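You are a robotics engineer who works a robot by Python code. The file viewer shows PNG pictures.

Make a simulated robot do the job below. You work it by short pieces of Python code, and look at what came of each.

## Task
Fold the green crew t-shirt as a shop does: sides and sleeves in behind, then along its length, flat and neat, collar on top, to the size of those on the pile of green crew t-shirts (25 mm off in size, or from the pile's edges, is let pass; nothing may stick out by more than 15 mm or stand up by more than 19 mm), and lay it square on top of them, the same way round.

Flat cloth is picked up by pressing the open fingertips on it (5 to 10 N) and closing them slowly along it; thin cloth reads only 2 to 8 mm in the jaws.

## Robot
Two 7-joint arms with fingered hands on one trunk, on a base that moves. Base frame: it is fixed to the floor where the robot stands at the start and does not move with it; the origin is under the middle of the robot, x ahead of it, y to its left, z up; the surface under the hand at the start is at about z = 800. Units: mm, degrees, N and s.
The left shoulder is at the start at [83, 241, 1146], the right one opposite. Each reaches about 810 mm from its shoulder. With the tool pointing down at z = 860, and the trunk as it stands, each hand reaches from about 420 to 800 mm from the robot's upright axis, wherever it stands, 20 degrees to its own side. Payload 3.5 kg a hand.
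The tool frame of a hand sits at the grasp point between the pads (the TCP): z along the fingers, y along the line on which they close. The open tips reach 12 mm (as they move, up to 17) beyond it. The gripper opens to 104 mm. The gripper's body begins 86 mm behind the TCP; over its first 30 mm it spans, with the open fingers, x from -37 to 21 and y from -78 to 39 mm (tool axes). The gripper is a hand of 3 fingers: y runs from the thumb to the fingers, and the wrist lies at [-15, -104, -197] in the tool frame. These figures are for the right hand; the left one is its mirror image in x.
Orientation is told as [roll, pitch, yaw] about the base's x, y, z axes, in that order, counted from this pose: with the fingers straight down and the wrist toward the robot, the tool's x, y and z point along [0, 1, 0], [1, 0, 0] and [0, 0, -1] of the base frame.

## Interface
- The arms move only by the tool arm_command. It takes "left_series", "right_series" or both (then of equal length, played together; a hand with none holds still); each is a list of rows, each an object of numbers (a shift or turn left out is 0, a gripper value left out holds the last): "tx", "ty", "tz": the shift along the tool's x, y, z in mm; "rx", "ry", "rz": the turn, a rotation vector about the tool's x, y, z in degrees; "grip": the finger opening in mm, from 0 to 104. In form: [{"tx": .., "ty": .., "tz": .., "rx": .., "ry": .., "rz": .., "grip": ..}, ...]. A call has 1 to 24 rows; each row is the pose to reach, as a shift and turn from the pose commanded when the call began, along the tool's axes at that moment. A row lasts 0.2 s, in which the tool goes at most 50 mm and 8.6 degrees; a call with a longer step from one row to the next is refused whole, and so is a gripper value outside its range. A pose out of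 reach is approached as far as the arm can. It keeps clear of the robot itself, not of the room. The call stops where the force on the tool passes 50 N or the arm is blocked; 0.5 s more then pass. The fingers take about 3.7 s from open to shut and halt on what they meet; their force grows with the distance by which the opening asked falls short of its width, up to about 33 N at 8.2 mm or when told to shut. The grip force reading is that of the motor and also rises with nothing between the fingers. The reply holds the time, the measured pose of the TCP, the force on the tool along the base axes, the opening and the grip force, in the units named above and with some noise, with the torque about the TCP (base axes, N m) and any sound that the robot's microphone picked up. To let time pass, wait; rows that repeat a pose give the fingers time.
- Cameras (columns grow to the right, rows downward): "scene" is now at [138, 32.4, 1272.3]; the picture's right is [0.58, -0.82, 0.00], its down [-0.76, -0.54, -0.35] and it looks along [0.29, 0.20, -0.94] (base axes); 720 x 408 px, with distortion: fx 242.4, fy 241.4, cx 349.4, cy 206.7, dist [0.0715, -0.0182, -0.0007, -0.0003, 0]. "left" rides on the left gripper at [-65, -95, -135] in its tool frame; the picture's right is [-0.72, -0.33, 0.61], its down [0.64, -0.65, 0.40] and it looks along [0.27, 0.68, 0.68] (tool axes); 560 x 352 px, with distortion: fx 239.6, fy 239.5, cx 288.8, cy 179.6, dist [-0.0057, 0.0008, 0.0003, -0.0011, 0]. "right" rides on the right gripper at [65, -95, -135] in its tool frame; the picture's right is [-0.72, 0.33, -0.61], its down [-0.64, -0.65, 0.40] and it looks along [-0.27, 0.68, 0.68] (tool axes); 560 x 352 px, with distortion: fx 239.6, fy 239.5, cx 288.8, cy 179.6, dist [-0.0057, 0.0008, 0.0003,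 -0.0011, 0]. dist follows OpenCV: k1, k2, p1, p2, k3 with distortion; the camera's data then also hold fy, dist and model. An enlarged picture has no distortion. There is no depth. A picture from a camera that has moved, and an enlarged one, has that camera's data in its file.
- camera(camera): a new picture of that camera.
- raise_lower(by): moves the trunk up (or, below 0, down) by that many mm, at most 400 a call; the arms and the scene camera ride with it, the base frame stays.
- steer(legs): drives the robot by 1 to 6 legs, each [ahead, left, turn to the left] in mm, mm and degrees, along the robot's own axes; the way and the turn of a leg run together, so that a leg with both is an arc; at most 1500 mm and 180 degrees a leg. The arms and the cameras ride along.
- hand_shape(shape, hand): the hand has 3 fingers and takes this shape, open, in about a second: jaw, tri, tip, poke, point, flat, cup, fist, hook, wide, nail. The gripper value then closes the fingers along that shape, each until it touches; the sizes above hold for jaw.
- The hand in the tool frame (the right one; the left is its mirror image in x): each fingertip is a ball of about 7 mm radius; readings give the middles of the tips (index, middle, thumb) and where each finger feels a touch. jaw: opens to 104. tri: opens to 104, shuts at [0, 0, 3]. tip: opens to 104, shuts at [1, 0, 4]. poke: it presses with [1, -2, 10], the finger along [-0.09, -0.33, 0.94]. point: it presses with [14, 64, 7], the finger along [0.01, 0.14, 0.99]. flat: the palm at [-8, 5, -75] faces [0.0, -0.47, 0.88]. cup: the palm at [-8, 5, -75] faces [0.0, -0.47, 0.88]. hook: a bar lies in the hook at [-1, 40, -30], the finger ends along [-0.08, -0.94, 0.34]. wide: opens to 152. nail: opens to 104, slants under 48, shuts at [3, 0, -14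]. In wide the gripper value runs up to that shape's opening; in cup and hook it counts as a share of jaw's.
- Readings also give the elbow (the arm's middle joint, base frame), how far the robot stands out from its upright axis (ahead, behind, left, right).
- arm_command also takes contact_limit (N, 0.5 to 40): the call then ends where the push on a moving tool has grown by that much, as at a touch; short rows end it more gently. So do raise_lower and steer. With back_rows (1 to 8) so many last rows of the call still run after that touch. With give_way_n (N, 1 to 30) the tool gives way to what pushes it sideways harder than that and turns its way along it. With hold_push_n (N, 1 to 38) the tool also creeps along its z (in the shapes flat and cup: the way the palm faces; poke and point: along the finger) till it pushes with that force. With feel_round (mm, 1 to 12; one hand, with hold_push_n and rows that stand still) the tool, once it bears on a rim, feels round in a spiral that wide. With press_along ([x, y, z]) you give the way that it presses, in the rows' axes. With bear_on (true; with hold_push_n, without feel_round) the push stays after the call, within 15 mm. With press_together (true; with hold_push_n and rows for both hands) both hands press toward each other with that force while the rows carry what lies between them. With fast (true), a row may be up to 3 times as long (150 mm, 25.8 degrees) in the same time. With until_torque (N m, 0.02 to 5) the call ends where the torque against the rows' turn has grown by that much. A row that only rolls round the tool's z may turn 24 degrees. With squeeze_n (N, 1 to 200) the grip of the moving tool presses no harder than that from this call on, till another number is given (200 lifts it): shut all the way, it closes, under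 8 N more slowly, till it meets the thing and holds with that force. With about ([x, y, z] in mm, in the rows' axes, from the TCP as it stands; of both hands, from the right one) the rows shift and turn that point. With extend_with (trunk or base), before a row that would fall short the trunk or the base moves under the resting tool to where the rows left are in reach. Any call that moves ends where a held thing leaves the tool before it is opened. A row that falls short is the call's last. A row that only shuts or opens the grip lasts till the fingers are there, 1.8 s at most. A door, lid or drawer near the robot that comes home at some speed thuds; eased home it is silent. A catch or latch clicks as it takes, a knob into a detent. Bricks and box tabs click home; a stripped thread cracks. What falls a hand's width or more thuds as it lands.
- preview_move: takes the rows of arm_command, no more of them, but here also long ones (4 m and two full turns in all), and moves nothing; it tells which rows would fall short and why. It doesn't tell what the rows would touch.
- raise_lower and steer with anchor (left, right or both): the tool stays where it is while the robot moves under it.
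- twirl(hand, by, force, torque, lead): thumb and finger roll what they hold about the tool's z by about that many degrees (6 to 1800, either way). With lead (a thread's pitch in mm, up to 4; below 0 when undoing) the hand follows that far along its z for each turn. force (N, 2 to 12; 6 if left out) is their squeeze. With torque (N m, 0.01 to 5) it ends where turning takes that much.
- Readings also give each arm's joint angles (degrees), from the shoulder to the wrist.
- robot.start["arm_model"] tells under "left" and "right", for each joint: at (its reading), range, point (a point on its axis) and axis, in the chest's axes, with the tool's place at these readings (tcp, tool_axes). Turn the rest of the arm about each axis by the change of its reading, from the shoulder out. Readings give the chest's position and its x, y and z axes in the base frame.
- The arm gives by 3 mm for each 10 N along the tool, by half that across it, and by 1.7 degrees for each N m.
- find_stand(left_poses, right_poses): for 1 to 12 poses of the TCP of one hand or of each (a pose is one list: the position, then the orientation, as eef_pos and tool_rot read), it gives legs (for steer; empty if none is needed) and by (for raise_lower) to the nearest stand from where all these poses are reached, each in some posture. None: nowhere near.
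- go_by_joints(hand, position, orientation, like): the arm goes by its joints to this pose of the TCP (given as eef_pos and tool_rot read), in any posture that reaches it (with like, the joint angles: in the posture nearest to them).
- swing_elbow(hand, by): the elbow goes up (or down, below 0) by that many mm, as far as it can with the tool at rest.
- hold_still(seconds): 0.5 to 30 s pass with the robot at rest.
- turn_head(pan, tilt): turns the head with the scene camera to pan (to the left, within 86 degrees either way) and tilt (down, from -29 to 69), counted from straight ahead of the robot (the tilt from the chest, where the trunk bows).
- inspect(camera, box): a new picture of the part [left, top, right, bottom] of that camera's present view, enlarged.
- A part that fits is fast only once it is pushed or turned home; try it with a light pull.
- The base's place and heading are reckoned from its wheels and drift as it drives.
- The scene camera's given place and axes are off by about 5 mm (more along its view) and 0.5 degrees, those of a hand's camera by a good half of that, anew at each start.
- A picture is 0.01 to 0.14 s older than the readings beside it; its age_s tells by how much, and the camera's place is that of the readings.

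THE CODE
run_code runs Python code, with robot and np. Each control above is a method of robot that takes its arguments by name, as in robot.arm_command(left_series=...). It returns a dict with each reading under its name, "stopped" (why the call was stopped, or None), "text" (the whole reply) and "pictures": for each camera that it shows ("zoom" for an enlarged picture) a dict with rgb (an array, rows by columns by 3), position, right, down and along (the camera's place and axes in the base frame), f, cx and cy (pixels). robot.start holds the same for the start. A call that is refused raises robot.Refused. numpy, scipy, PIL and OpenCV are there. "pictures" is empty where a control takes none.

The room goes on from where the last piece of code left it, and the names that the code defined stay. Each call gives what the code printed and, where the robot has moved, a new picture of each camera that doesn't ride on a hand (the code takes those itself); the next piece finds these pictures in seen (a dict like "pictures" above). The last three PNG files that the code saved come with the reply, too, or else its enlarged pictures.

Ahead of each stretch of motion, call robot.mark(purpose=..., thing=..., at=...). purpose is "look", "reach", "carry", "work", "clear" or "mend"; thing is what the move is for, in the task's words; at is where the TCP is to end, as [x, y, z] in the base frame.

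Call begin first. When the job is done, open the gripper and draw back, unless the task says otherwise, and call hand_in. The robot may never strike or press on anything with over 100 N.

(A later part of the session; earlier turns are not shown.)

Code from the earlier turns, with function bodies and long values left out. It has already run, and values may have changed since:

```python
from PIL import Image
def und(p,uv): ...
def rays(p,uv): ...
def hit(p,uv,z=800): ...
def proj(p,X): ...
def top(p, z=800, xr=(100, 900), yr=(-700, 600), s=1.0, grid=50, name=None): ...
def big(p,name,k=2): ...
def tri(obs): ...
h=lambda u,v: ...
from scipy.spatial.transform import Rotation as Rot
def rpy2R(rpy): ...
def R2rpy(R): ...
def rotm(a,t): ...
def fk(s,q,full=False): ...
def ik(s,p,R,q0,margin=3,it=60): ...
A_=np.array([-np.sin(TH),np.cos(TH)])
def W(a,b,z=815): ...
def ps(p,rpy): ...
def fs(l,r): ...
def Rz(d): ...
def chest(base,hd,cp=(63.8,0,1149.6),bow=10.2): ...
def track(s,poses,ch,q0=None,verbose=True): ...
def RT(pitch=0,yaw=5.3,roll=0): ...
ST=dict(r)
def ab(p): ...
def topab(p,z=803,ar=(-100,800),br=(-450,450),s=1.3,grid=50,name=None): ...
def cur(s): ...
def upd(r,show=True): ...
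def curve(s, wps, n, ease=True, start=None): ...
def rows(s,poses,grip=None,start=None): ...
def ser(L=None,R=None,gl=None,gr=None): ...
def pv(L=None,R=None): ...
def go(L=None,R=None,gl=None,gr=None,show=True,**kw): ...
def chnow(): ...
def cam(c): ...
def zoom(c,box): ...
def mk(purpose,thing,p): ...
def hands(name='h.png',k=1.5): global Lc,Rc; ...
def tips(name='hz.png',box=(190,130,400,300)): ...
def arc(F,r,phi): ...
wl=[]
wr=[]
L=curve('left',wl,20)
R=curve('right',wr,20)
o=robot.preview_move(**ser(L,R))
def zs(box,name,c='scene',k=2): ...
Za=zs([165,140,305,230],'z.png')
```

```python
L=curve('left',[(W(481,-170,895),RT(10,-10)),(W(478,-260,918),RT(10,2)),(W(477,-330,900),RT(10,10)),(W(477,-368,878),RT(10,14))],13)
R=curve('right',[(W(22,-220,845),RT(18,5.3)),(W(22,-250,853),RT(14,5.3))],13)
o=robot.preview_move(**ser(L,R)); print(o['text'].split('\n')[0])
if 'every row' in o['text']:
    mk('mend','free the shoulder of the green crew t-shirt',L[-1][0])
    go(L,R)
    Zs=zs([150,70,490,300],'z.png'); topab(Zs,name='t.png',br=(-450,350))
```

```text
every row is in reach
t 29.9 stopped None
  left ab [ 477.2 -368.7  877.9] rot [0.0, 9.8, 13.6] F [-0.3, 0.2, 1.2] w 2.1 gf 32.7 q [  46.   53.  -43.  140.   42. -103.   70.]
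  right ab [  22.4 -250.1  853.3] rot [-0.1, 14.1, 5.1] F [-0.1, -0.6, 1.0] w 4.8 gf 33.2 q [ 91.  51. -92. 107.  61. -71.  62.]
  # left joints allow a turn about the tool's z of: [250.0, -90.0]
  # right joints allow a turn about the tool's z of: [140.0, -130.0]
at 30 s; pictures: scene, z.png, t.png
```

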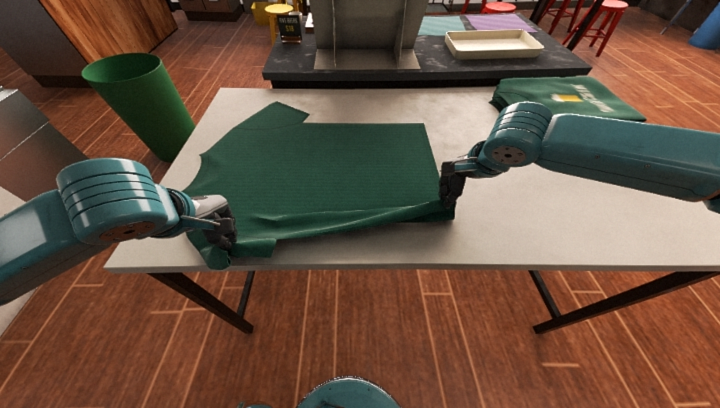

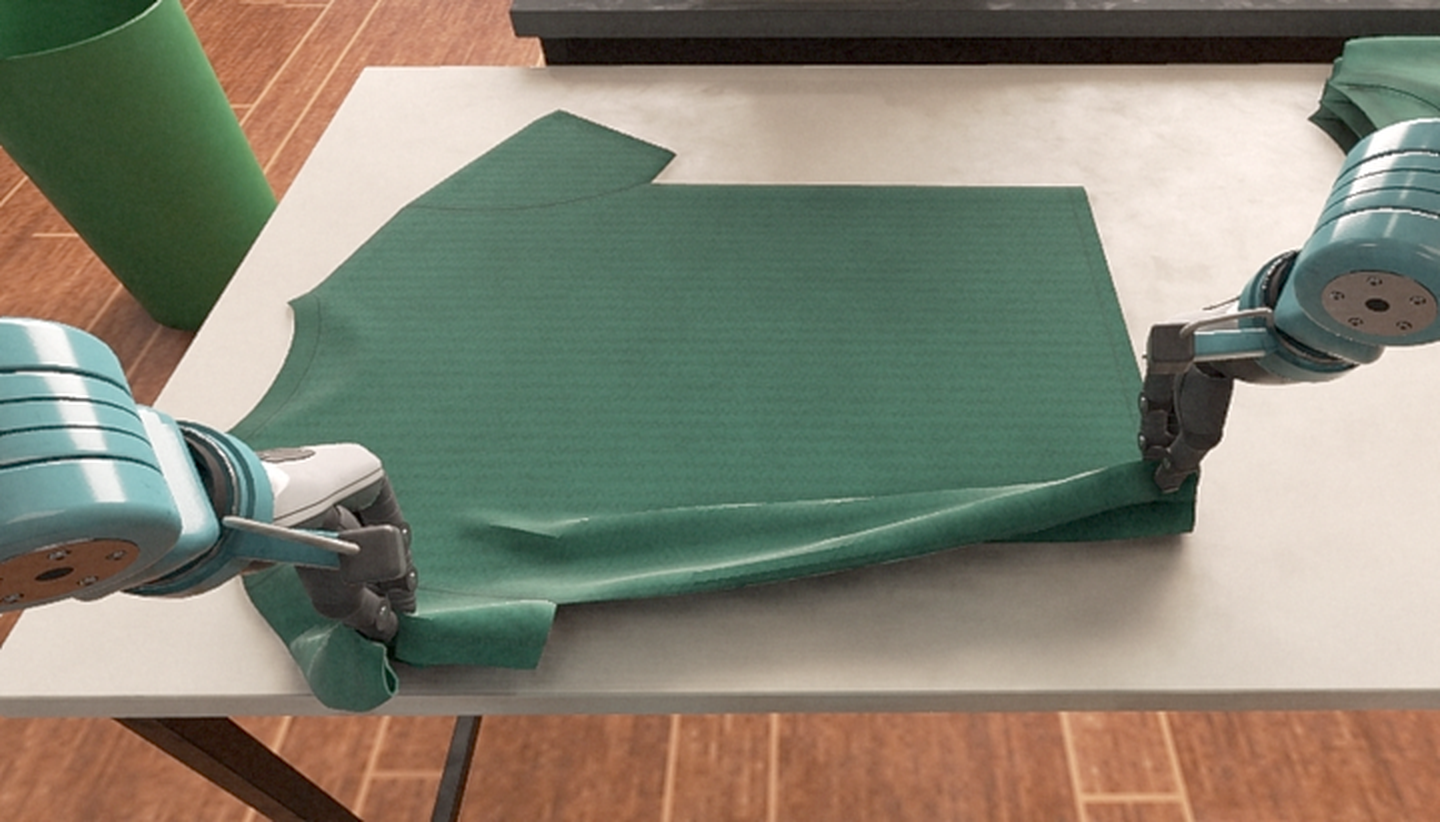

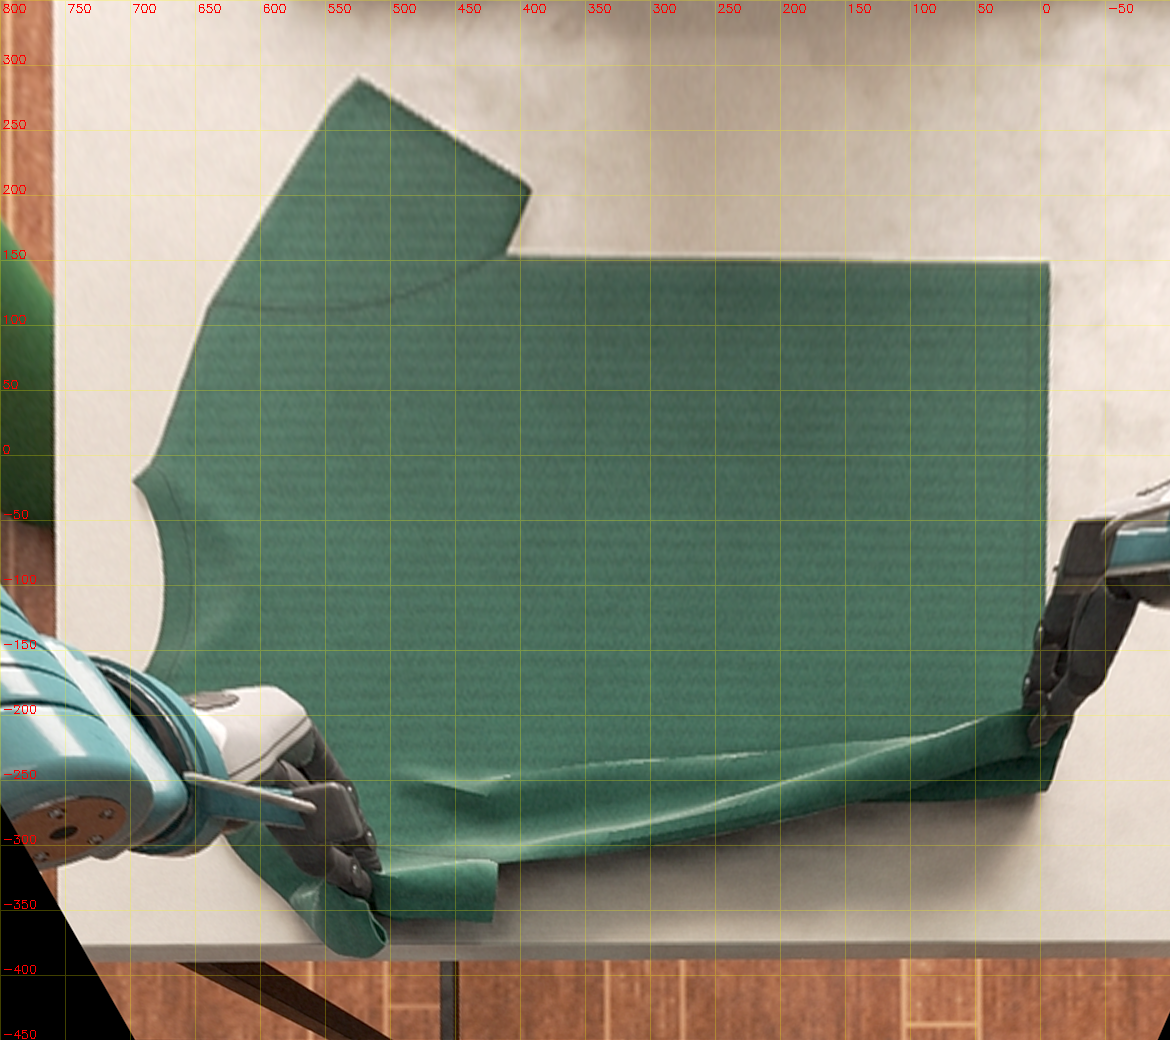

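```python
L=curve('left',[(W(480,-310,874),RT(10,8)),(W(484,-240,868),RT(10,-4)),(W(487,-160,858),RT(10,-18)),(W(489,-106,838),RT(10,-25))],18)
R=curve('right',[(W(22,-224,847),RT(18,5.3)),(W(22,-203,831),RT(22,5.3))],18)
o=robot.preview_move(**ser(L,R)); print(o['text'].split('\n')[0])
if 'every row' in o['text']:
    mk('work','fold the near side and sleeve onto the back',L[-1][0])
    go(L,R)
    Zs=zs([150,70,490,300],'z.png'); topab(Zs,name='t.png',br=(-400,350))
    Za=zs([165,140,305,230],'z2.png')
```

```text
every row is in reach
t 34.4 stopped None
  left ab [ 490.5 -106.   837.5] rot [0.0, 10.2, -24.7] F [-0.2, 0.6, 0.9] w 2.1 gf 33.3 q [ 72.  26. -48.  56.  58. -71. -12.]
  right ab [  22.  -202.9  830.9] rot [0.0, 22.1, 5.4] F [-0.8, -1.2, 0.8] w 4.8 gf 33.0 q [ 91.  40. -93.  84.  73. -70.  47.]
  # left joints allow a turn about the tool's z of: [20.0, -100.0]
  # right joints allow a turn about the tool's z of: [90.0, -80.0]
at 35 s; pictures: scene, z.png, t.png, z2.png
```

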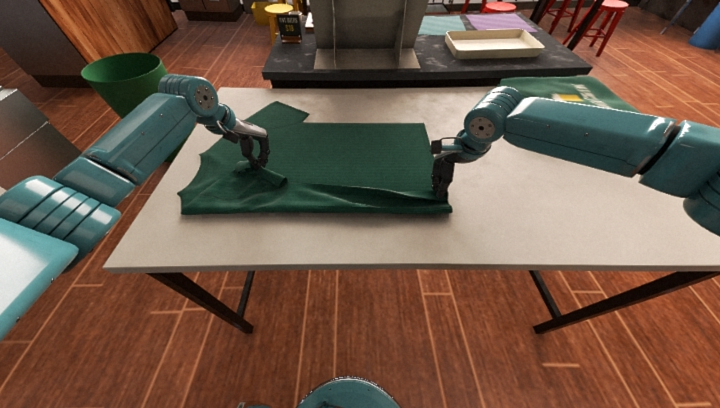

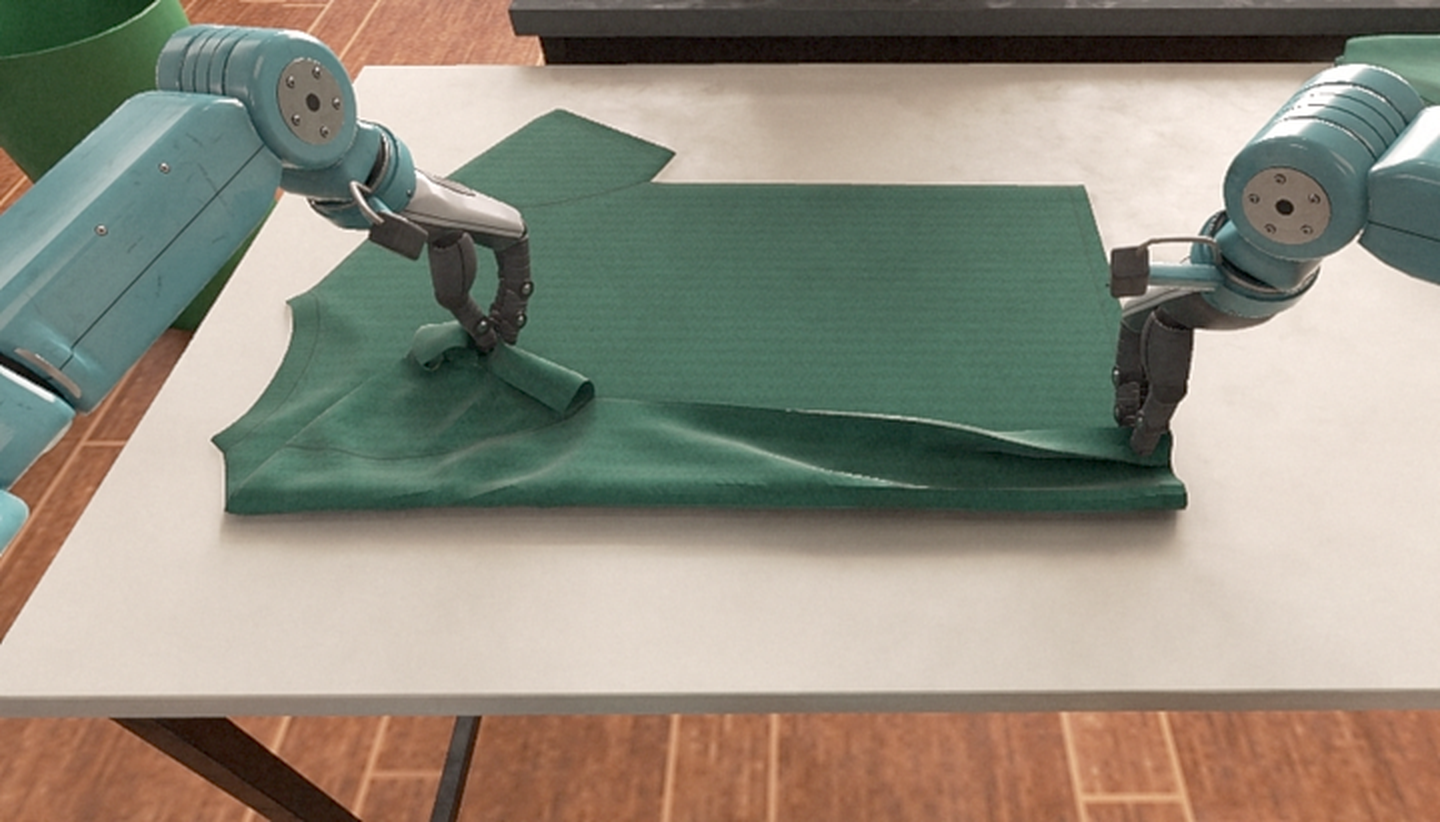

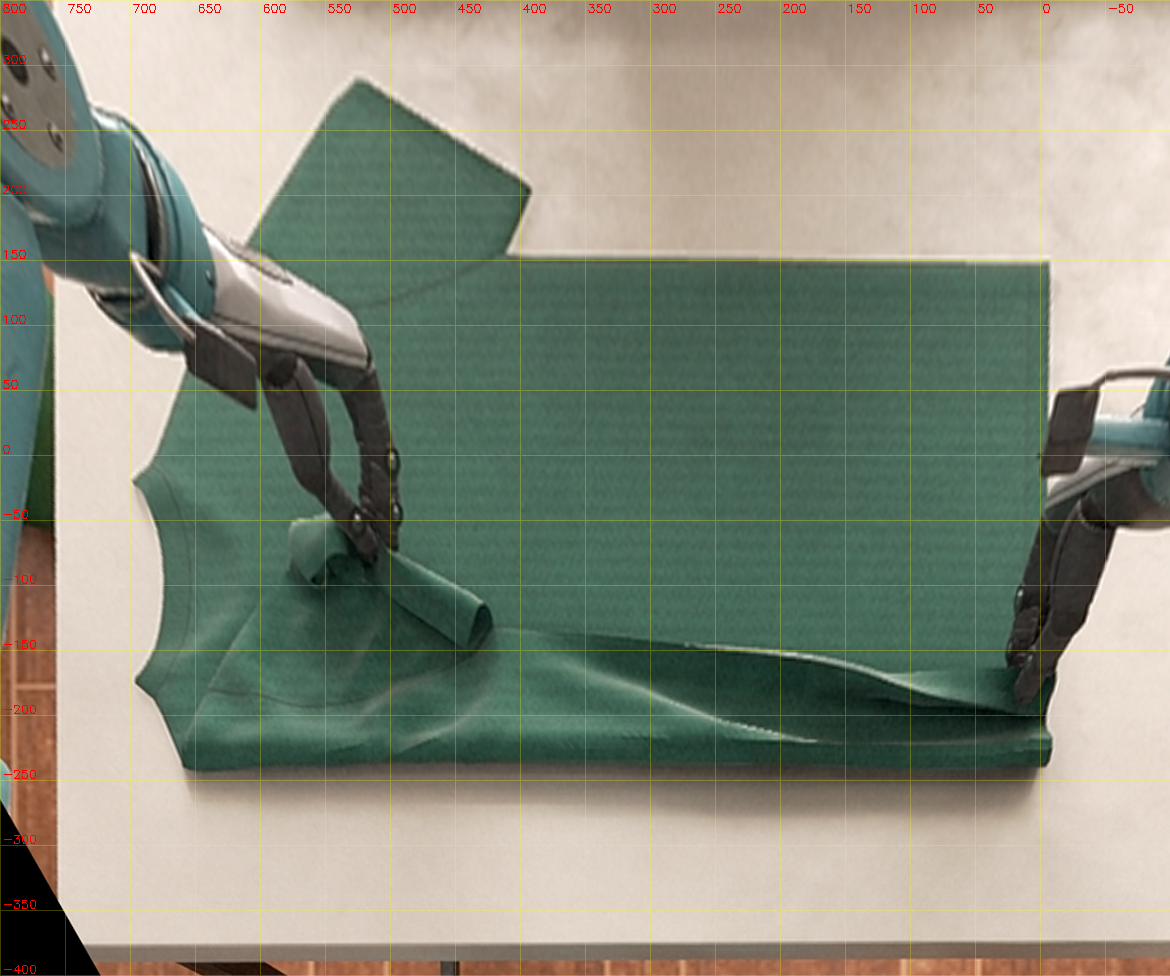

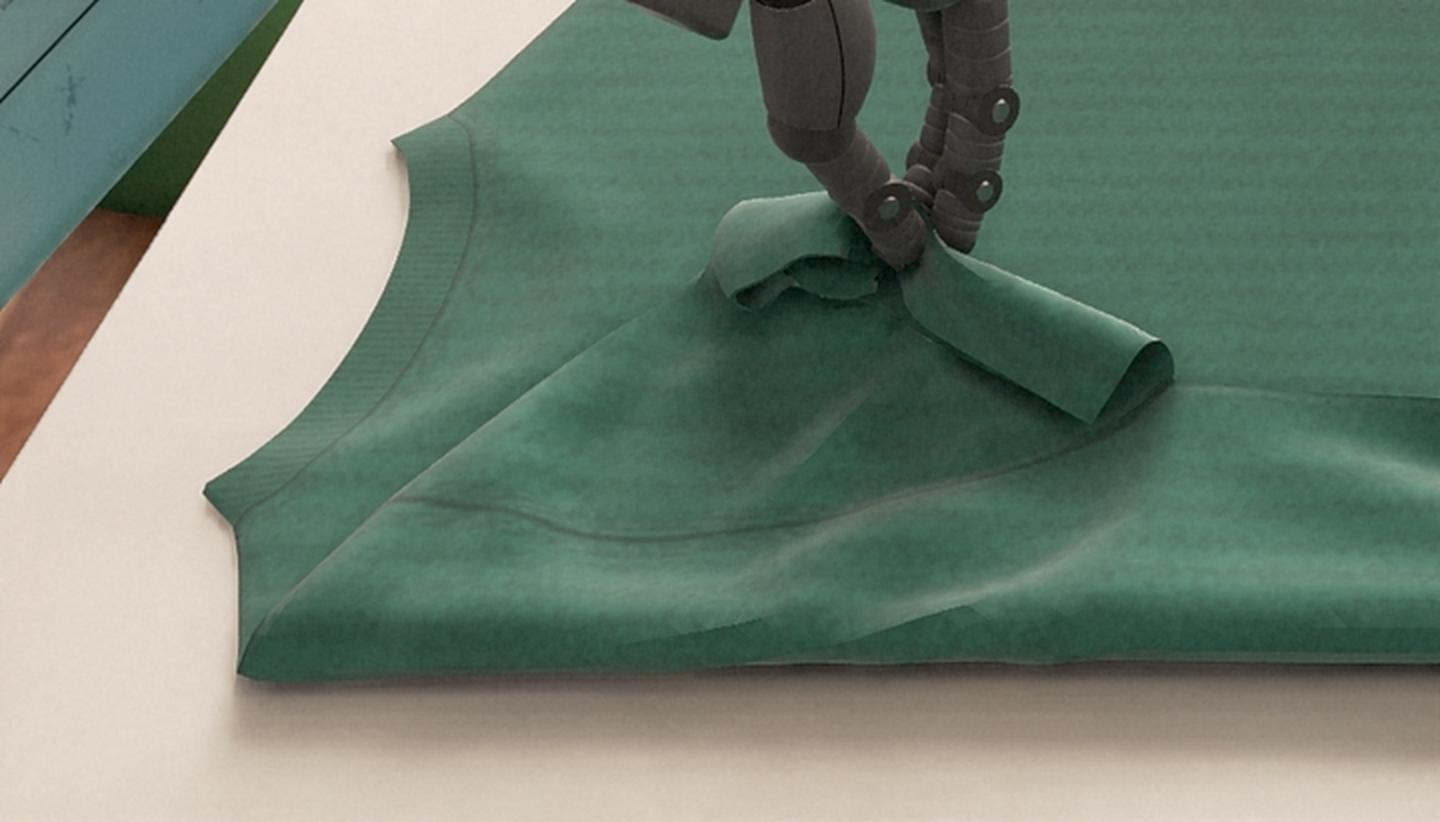

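```python
pl,Rl=cur('left');pr,Rr=cur('right')
L=curve('left',[(W(488,-100,834),Rl)],7,ease=False); R=curve('right',[(W(22,-196,830),Rr)],7,ease=False)
L+=curve('left',[(W(480,-80,846),RT(4,-22)),(W(476,-62,900),RT(-4,-12))],7,start=L[-1])
R+=curve('right',[(W(22,-172,843),RT(14,5.3)),(W(22,-150,900),RT(4,5.3))],7,start=R[-1])
g=[9,14,19,24,29,34,40]+[40]*7
o=robot.preview_move(**ser(L,R)); print(o['text'].split('\n')[0])
if 'every row' in o['text']:
    mk('clear','near side of the green crew t-shirt',L[-1][0])
    go(L,R,g,g)
    Zs=zs([150,70,490,300],'z.png'); topab(Zs,name='t.png',br=(-400,350))
    hands()
```

```text
every row is in reach
t 38.1 stopped None
  left ab [476.3 -62.5 900.4] rot [0.2, -4.2, -12.3] F [0.0, 0.0, 0.7] w 38.4 gf 0.1 q [ 73.  28. -46.  65.  50. -63.   6.]
  right ab [  22.  -150.2  900.3] rot [-0.2, 3.6, 5.3] F [-0.5, -0.5, 0.3] w 39.1 gf 0.1 q [ 96.  44. -91.  91.  60. -64.  55.]
  # left joints allow a turn about the tool's z of: [40.0, -90.0]
  # right joints allow a turn about the tool's z of: [100.0, -90.0]
at 38 s; pictures: scene, z.png, t.png, h.png
```

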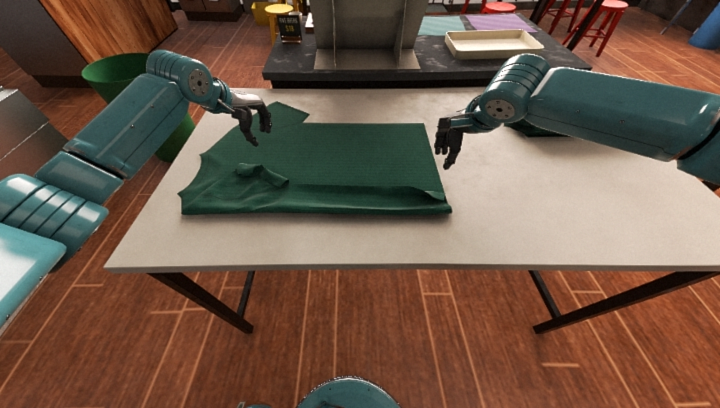

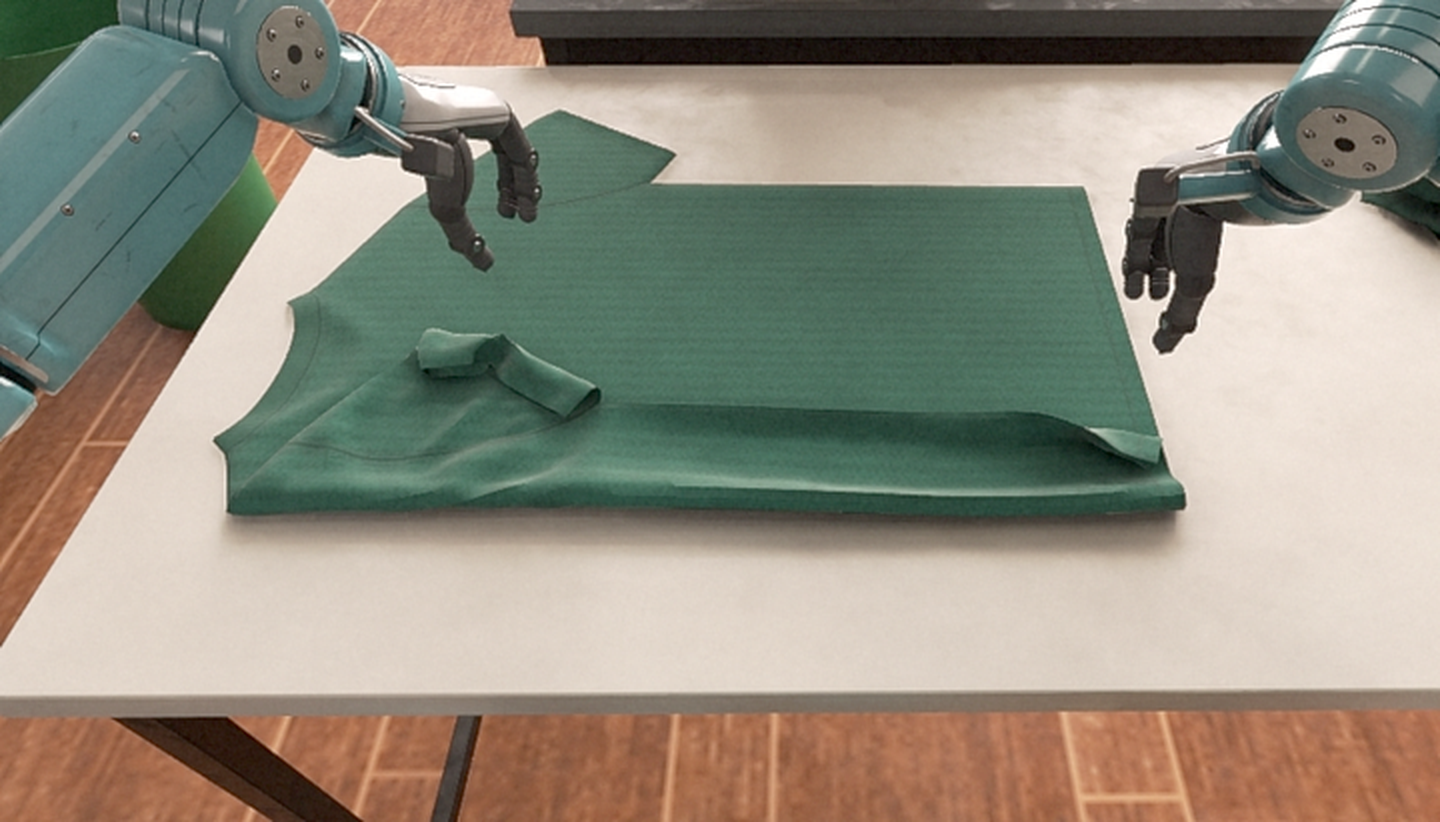

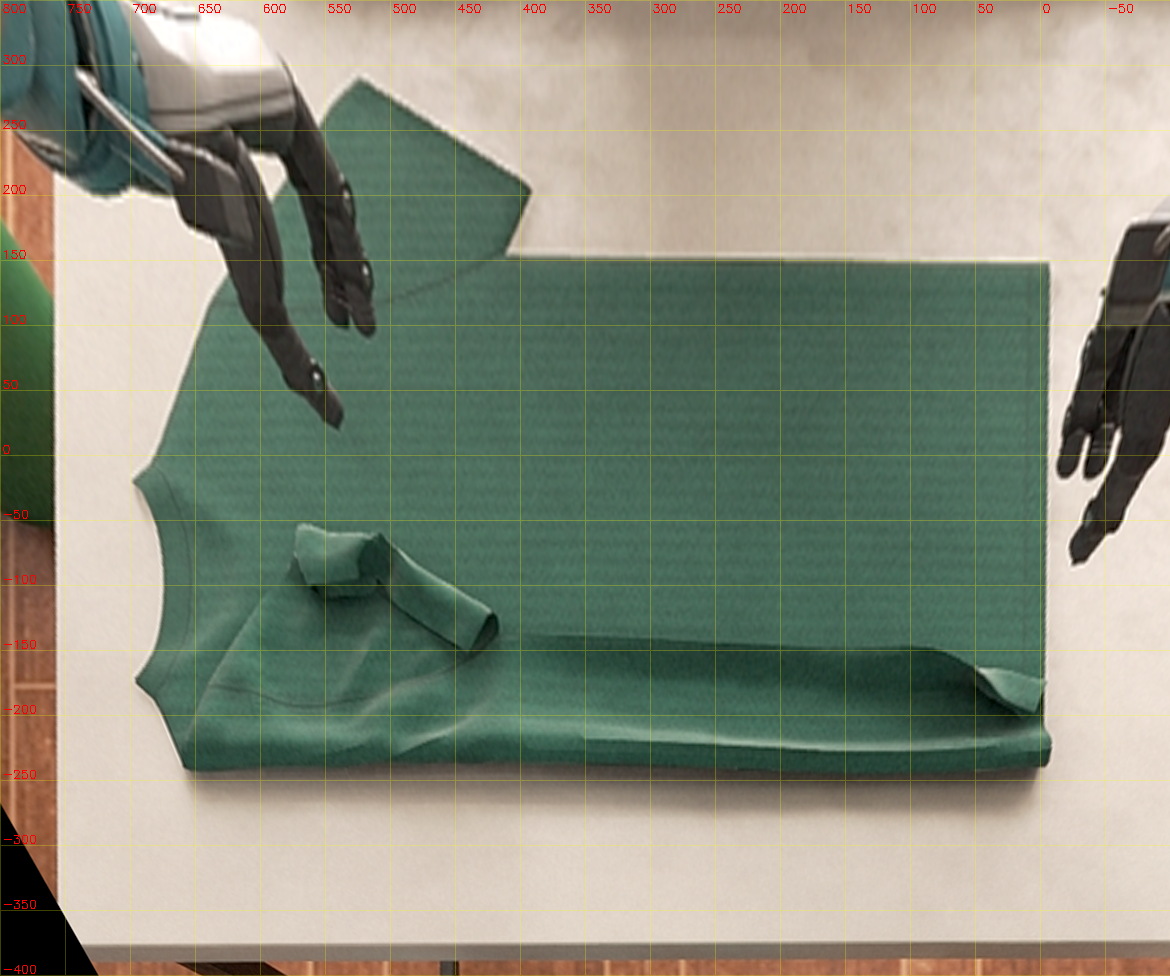

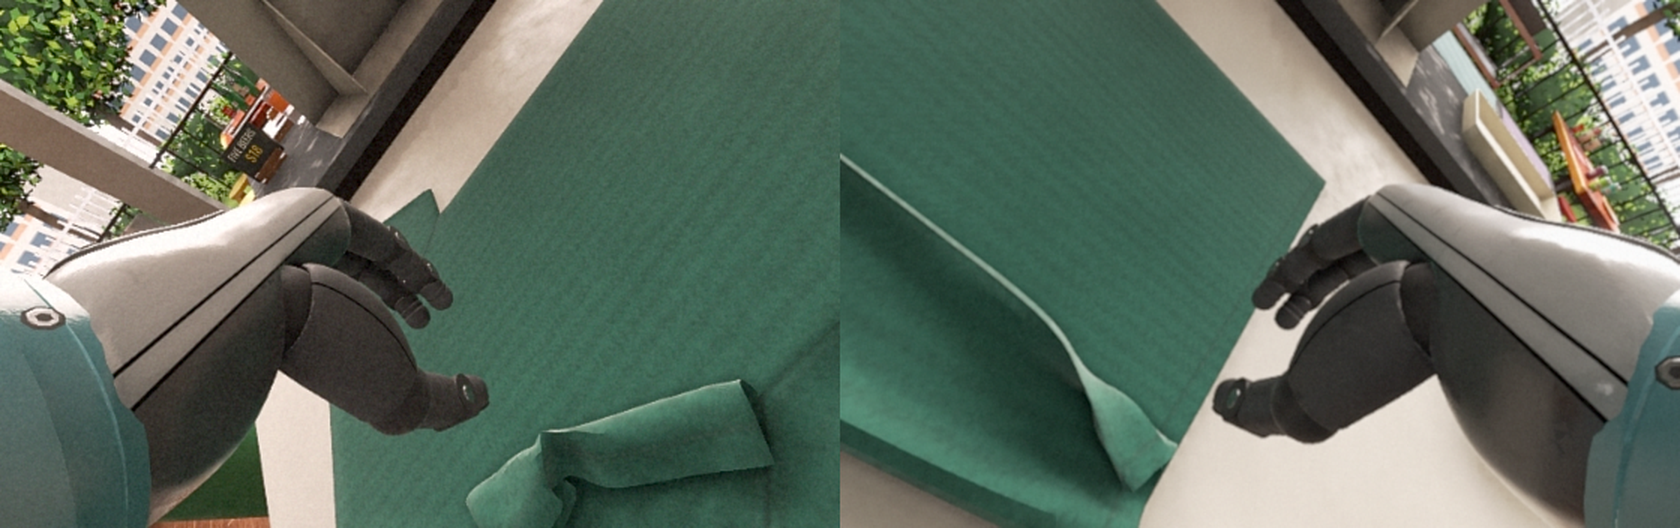

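```python
Za=zs([215,145,305,205],'z.png')
Zb=zs([230,230,540,352],'z2.png','left')
Zc=zs([60,180,280,352],'z3.png','right')
Sc=Zs
print(Za['rgb'].shape,Zb['rgb'].shape,Zc['rgb'].shape)
```

```text
(411, 720, 3) (350, 560, 3) (350, 560, 3)
at 38 s; pictures: z.png, z2.png, z3.png
```

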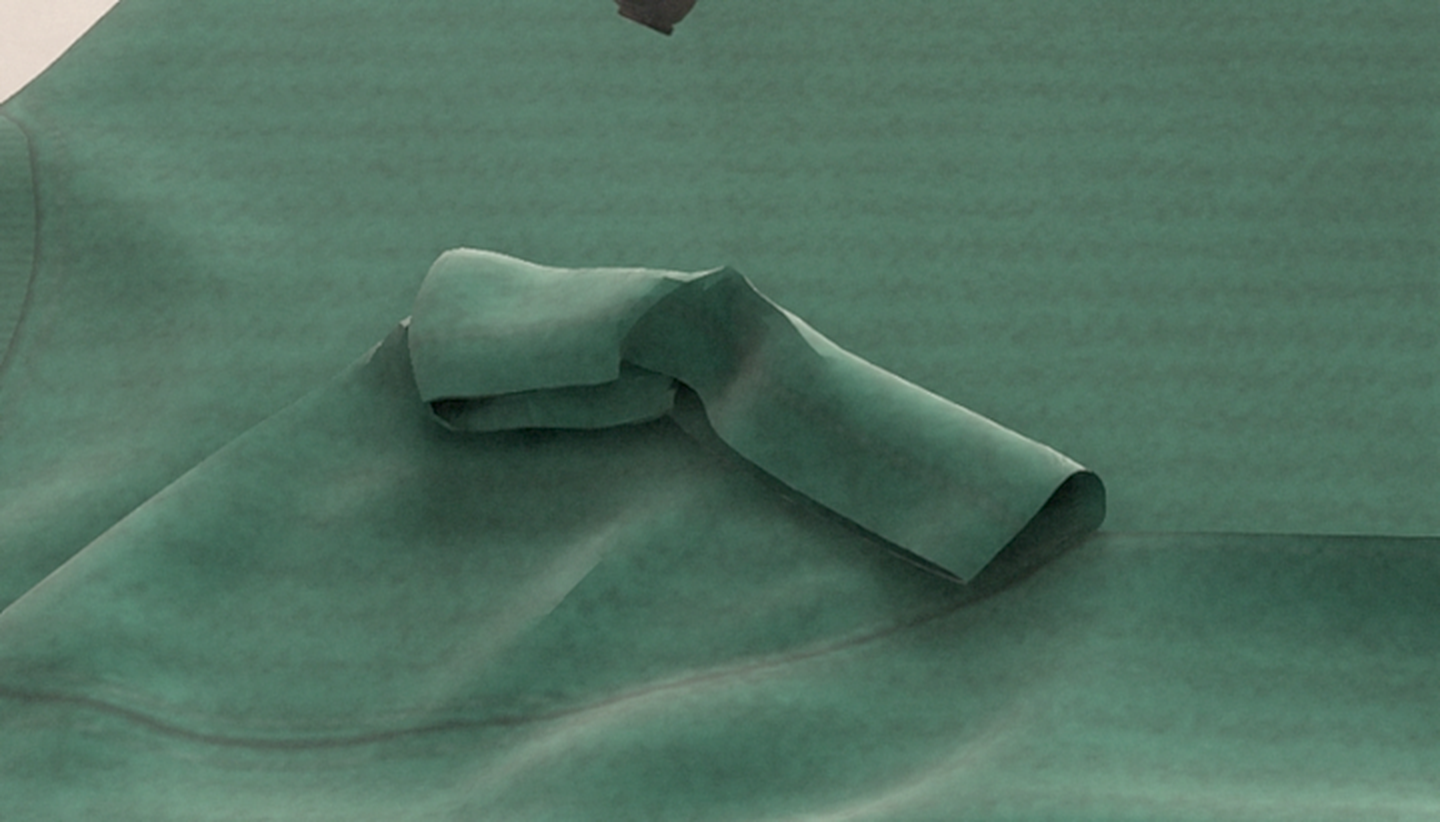

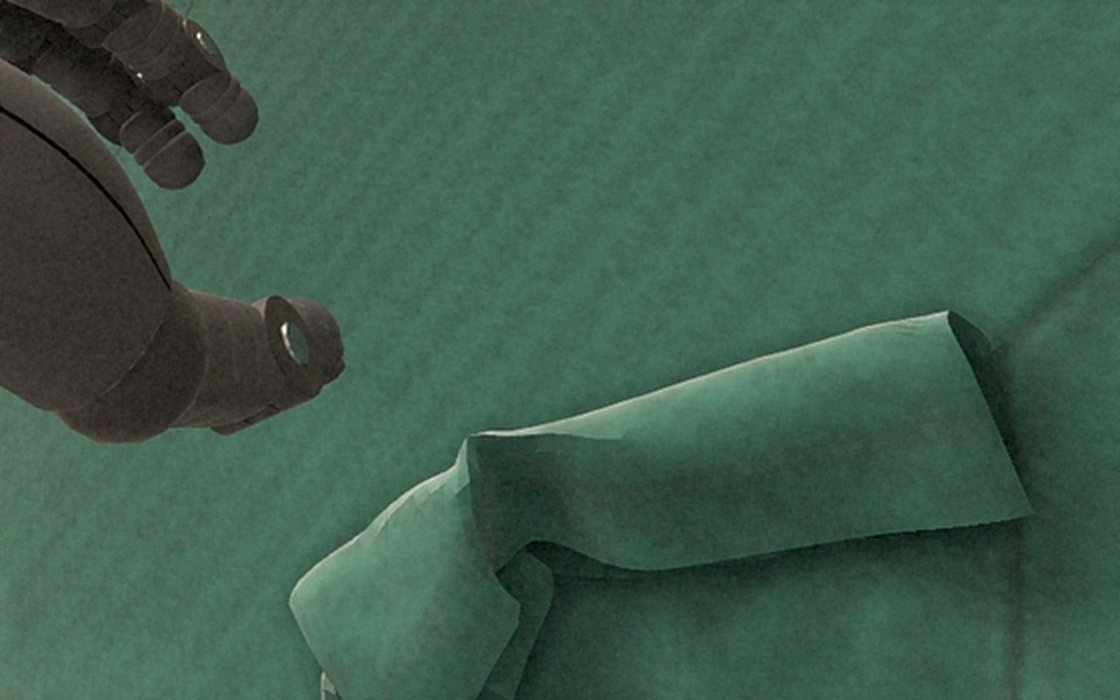

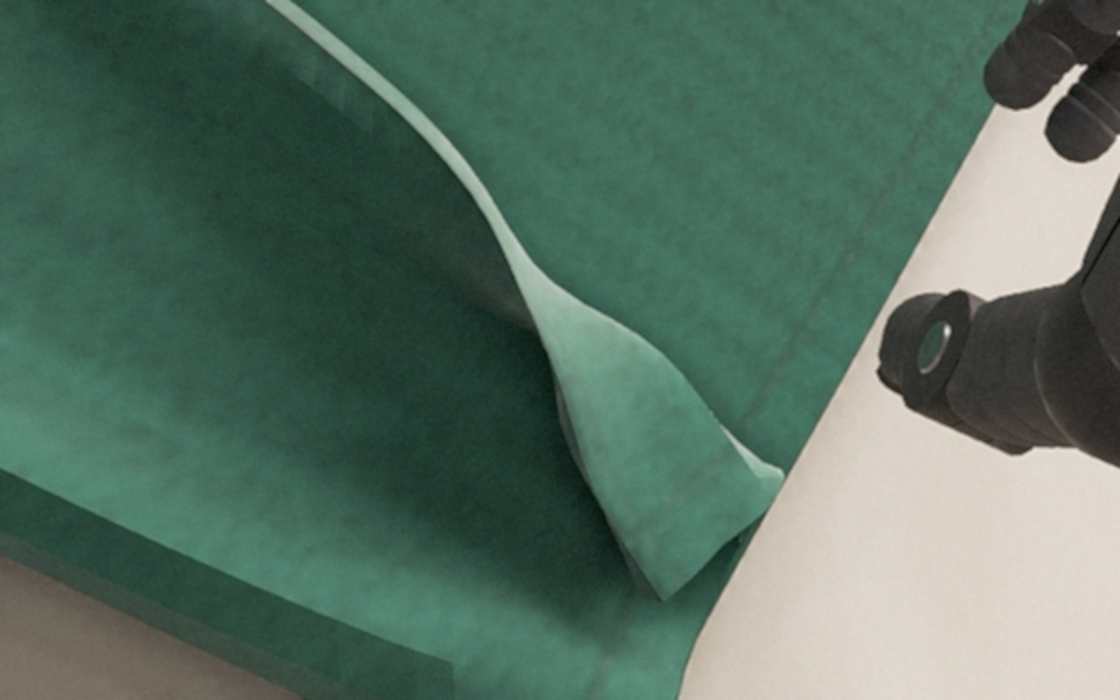

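```python
def tab(obs):
    X,e=tri(obs); return ab(X).round(0),e
print('peak',tab([(Za,h(728,268)),(Zb,h(475,435))]))
print('low corner',tab([(Za,h(965,582)),(Zb,h(1030,513))]))
print('crest end',tab([(Za,h(1085,470)),(Zb,h(950,313))]))
print('crest left',tab([(Za,h(455,250)),(Zb,h(292,598))]))
print('armpit',tab([(Za,h(1100,533)),(Zb,h(1003,358))]))
print('tip at 820',ab(hit(Za,[h(428,400),h(450,430),h(620,370)],818)).round())
Zd=zs([380,160,480,230],'z.png')
topab(Zc,z=815,ar=(-40,160),br=(-270,-100),s=5,grid=10,name='t.png')
def RA(tilt,yaw,side='y'):
    # hand yawed, then leaned so that the fingers point toward +b by tilt
    return Rot.from_rotvec(np.radians(-tilt)*np.array([A_[0],A_[1],0])).as_matrix()@RT(0,yaw)
def RY(tilt,yaw):
    # hand yawed, leaned about its own closing axis
    return RT(0,yaw)@Rot.from_euler('y',tilt,degrees=True).as_matrix()
print(RY(30,-95)[:,2])
track('left',[(W(500,-175,880),RY(25,-95)),(W(500,-170,821),RY(25,-95)),(W(490,-100,821),RY(30,-95)),(W(478,-30,821),RY(35,-95))],chnow(),ST['left_joint angles'])
```

```text
peak (array([487., -99., 838.]), [1.8, 1.8])
low corner (array([ 433., -167.,  820.]), [1.0, 1.0])
crest end (array([ 412., -145.,  828.]), [0.9, 0.9])
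crest left (array([549., -83., 828.]), [2.0, 2.0])
armpit (array([ 411., -152.,  816.]), [0.3, 0.3])
tip at 820 [[ 552. -116.  818.]
 [ 545. -125.  818.]
 [ 515. -108.  818.]]
[ 0.49809735 -0.04357787 -0.8660254 ]
l [343. 309. 880.] [ 25.   0. -95.] err 0.0 [ 63.  45. -44.  79.  95. -73. -90.] elbow [   9.  467. 1025.]
l [348. 309. 821.] [ 25.   0. -95.] err 0.2 [ 59.  42. -45.  72.  94. -69. -97.] elbow [   9.  454. 1004.]
l [418. 306. 821.] [ 30.   0. -95.] err 0.0 [  68.   29.  -45.   48.   93.  -68. -112.] elbow [  63.  403. 1019.]
l [489. 300. 821.] [ 35.   0. -95.] err 18.6 [  78.   17.  -46.   20.   97.  -63. -130.] elbow [ 107.  345. 1053.]
at 38 s; pictures: z.png, t.png
```

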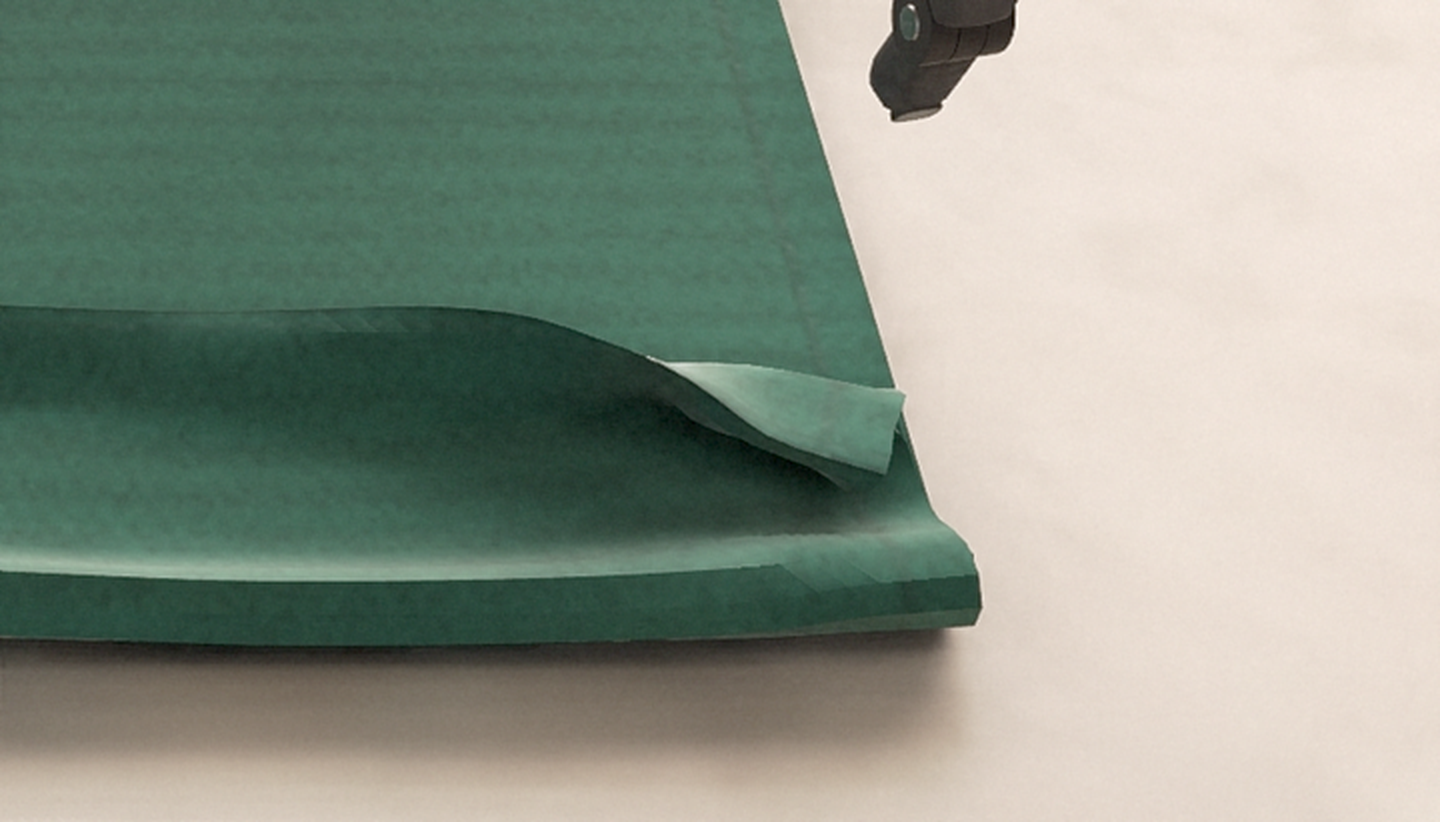

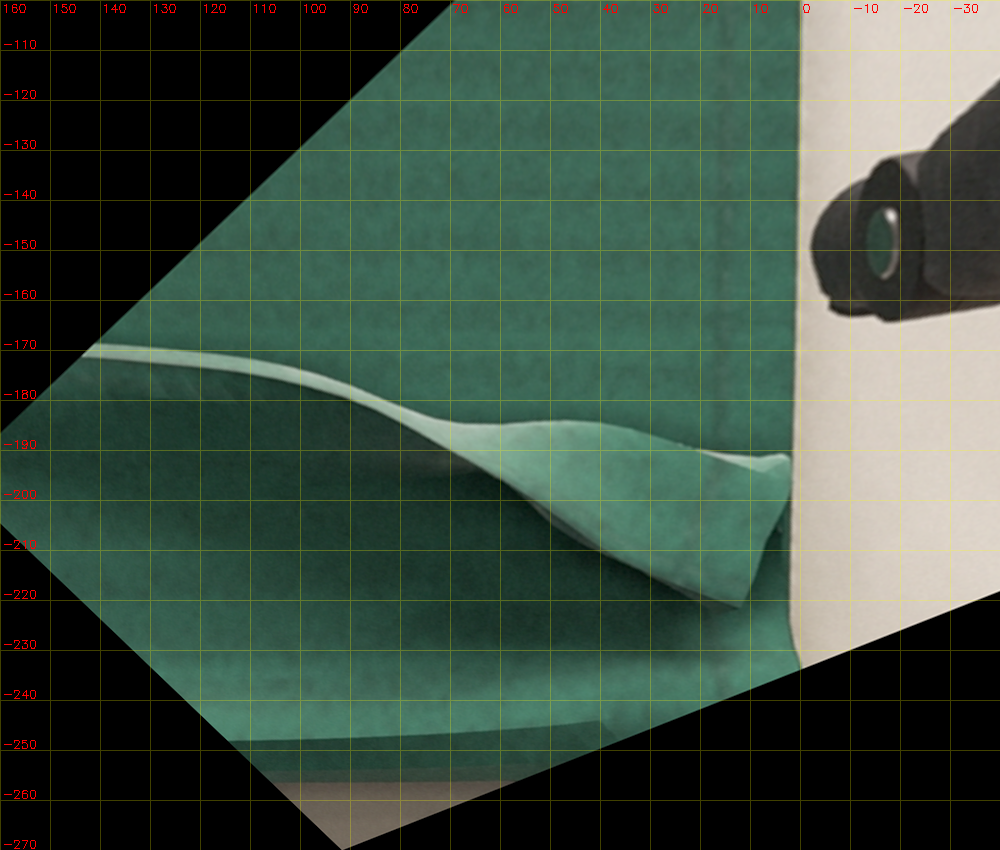

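```python
def tipsT(s,g):
    y=g/2+7.5; sx=1 if s=='right' else -1
    return np.array([[6*sx,y,3.7],[-11*sx,y,3.7],[0,-y,3.0]])
def tipz(s,R,g): return (tipsT(s,g)@R.T)[:,2]-7
def RYX(tilt,yaw,px=0): return RY(tilt,yaw)@Rot.from_euler('x',px,degrees=True).as_matrix()
for px in(-3,3): print(px,tipz('left',RYX(35,-108,px),60))
def low(s,a,b,zt,R,g): return (W(a,b,zt-tipz(s,R,g).min()),R)
px=3 if np.ptp(tipz('left',RYX(35,-108,3),60)[[0,2]])<np.ptp(tipz('left',RYX(35,-108,-3),60)[[0,2]]) else -3
R1=RYX(25,-108,px*0.7);R2=RYX(38,-105,px)
La=curve('left',[(W(498,-150,880),RYX(18,-85,0)),low('left',501,-166,835,R1,60),low('left',501,-166,812,R1,60)],19)
Rp=RT(20,5.3)
Ra=curve('right',[(W(170,-215,880),RT(15,5.3)),low('right',230,-229,835,Rp,40),low('right',225,-229,811,Rp,40)],19)
Lb=curve('left',[low('left',492,-110,810,RYX(32,-107,px),60),low('left',476,-45,810,R2,60),low('left',474,-38,830,R2,60)],16,start=La[-1])
Rb=curve('right',[low('right',100,-224,810,Rp,40),low('right',45,-205,810,Rp,40),low('right',18,-165,810,Rp,40),low('right',14,-150,830,Rp,40)],16,start=Ra[-1])
o=robot.preview_move(**ser((La+Lb)[1::2]+[Lb[-1]],(Ra+Rb)[1::2]+[Rb[-1]])); print(o['text'])
def stepchk(s,P_):
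    P_=[cur(s)]+list(P_)
    return max(np.linalg.norm(a[0]-b[0]) for a,b in zip(P_,P_[1:])),max(np.degrees(Rot.from_matrix(a[1].T@b[1]).magnitude()) for a,b in zip(P_,P_[1:]))
print(stepchk('left',La+Lb),stepchk('right',Ra+Rb))
```

```text
-3 [-11.86050103  -2.10970161 -11.06175473]
3 [-15.07583395  -5.32503453  -7.84642182]
left hand would fall short: row 14, 15, 16, 17, 18 (row 14: the arm is stretched; short by 16.0 mm and 1.0 degrees; the last pose is in reach with the trunk moved by -200.0 mm; with extend_with the robot looks for a place from which the rows are in reach)
left fingertips at the last pose, as now bent (base frame): [[472.0, 270.0, 836.0], [485.0, 266.0, 847.0], [492.0, 322.0, 838.0]]
right fingertips at the last pose, as now bent (base frame): [[436.0, -165.0, 837.0], [437.0, -182.0, 836.0], [385.0, -175.0, 856.0]]
(np.float64(13.214131511368684), np.float64(7.288772018242249)) (np.float64(21.53646416243831), np.float64(1.1903628982364542))
at 38 s; pictures: scene
```

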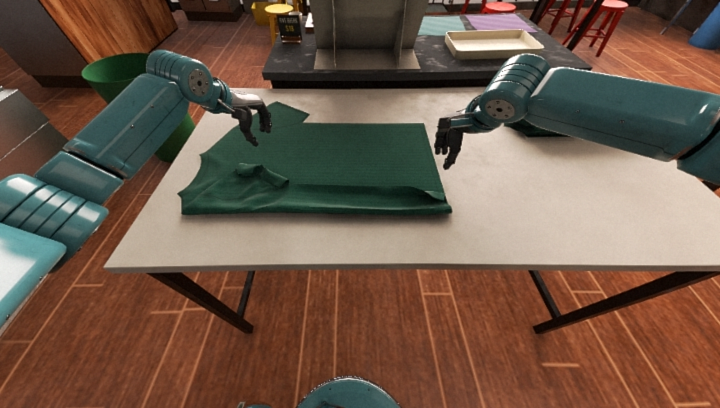

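```python
def level(tilt,yaw,g=60,s='left'):
    best=min(np.arange(-10,10.1,0.5),key=lambda p:abs(tipz(s,RYX(tilt,yaw,p),g)[:2].min()-tipz(s,RYX(tilt,yaw,p),g)[2]))
    return RYX(tilt,yaw,best)
R1=level(25,-106)
La=curve('left',[(W(498,-150,880),RYX(18,-85,0)),low('left',501,-166,835,R1,60),low('left',501,-166,812,R1,60)],19)
Lb=curve('left',[low('left',495,-110,810,level(36,-101),60),low('left',485,-48,810,level(46,-92),60),low('left',483,-42,828,level(46,-90),60)],16,start=La[-1])
o=robot.preview_move(**ser((La+Lb)[1::2]+[Lb[-1]],(Ra+Rb)[1::2]+[Rb[-1]])); print(o['text'])
if 'every row' in o['text']:
    mk('reach','curled cuff and hem corner of the green crew t-shirt',La[-1][0])
    go(La,Ra,60,40,contact_limit=None) if False else go(La,Ra,60,40)
    Zs=zs([150,70,490,300],'z.png'); hands()
```

```text
every row is in reach
left fingertips at the last pose, as now bent (base frame): [[474.0, 277.0, 834.0], [486.0, 277.0, 846.0], [481.0, 331.0, 835.0]]
right fingertips at the last pose, as now bent (base frame): [[436.0, -165.0, 837.0], [437.0, -182.0, 836.0], [385.0, -175.0, 856.0]]
t 42.4 stopped None
  left ab [ 500.4 -166.   822.8] rot [24.8, -2.3, -106.8] F [0.1, -0.7, -0.9] w 57.7 gf 0.0 q [  64.   36.  -43.   57.   98.  -81. -114.]
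  right ab [ 225.3 -229.5  831.3] rot [0.1, 20.1, 5.2] F [-0.3, -0.7, 1.0] w 39.1 gf 0.2 q [ 90.  14. -93.  80.  65. -77.  70.]
  # left joints allow a turn about the tool's z of: [80.0, -320.0]
  # right joints allow a turn about the tool's z of: [70.0, -90.0]
at 42 s; pictures: scene, z.png, h.png
```

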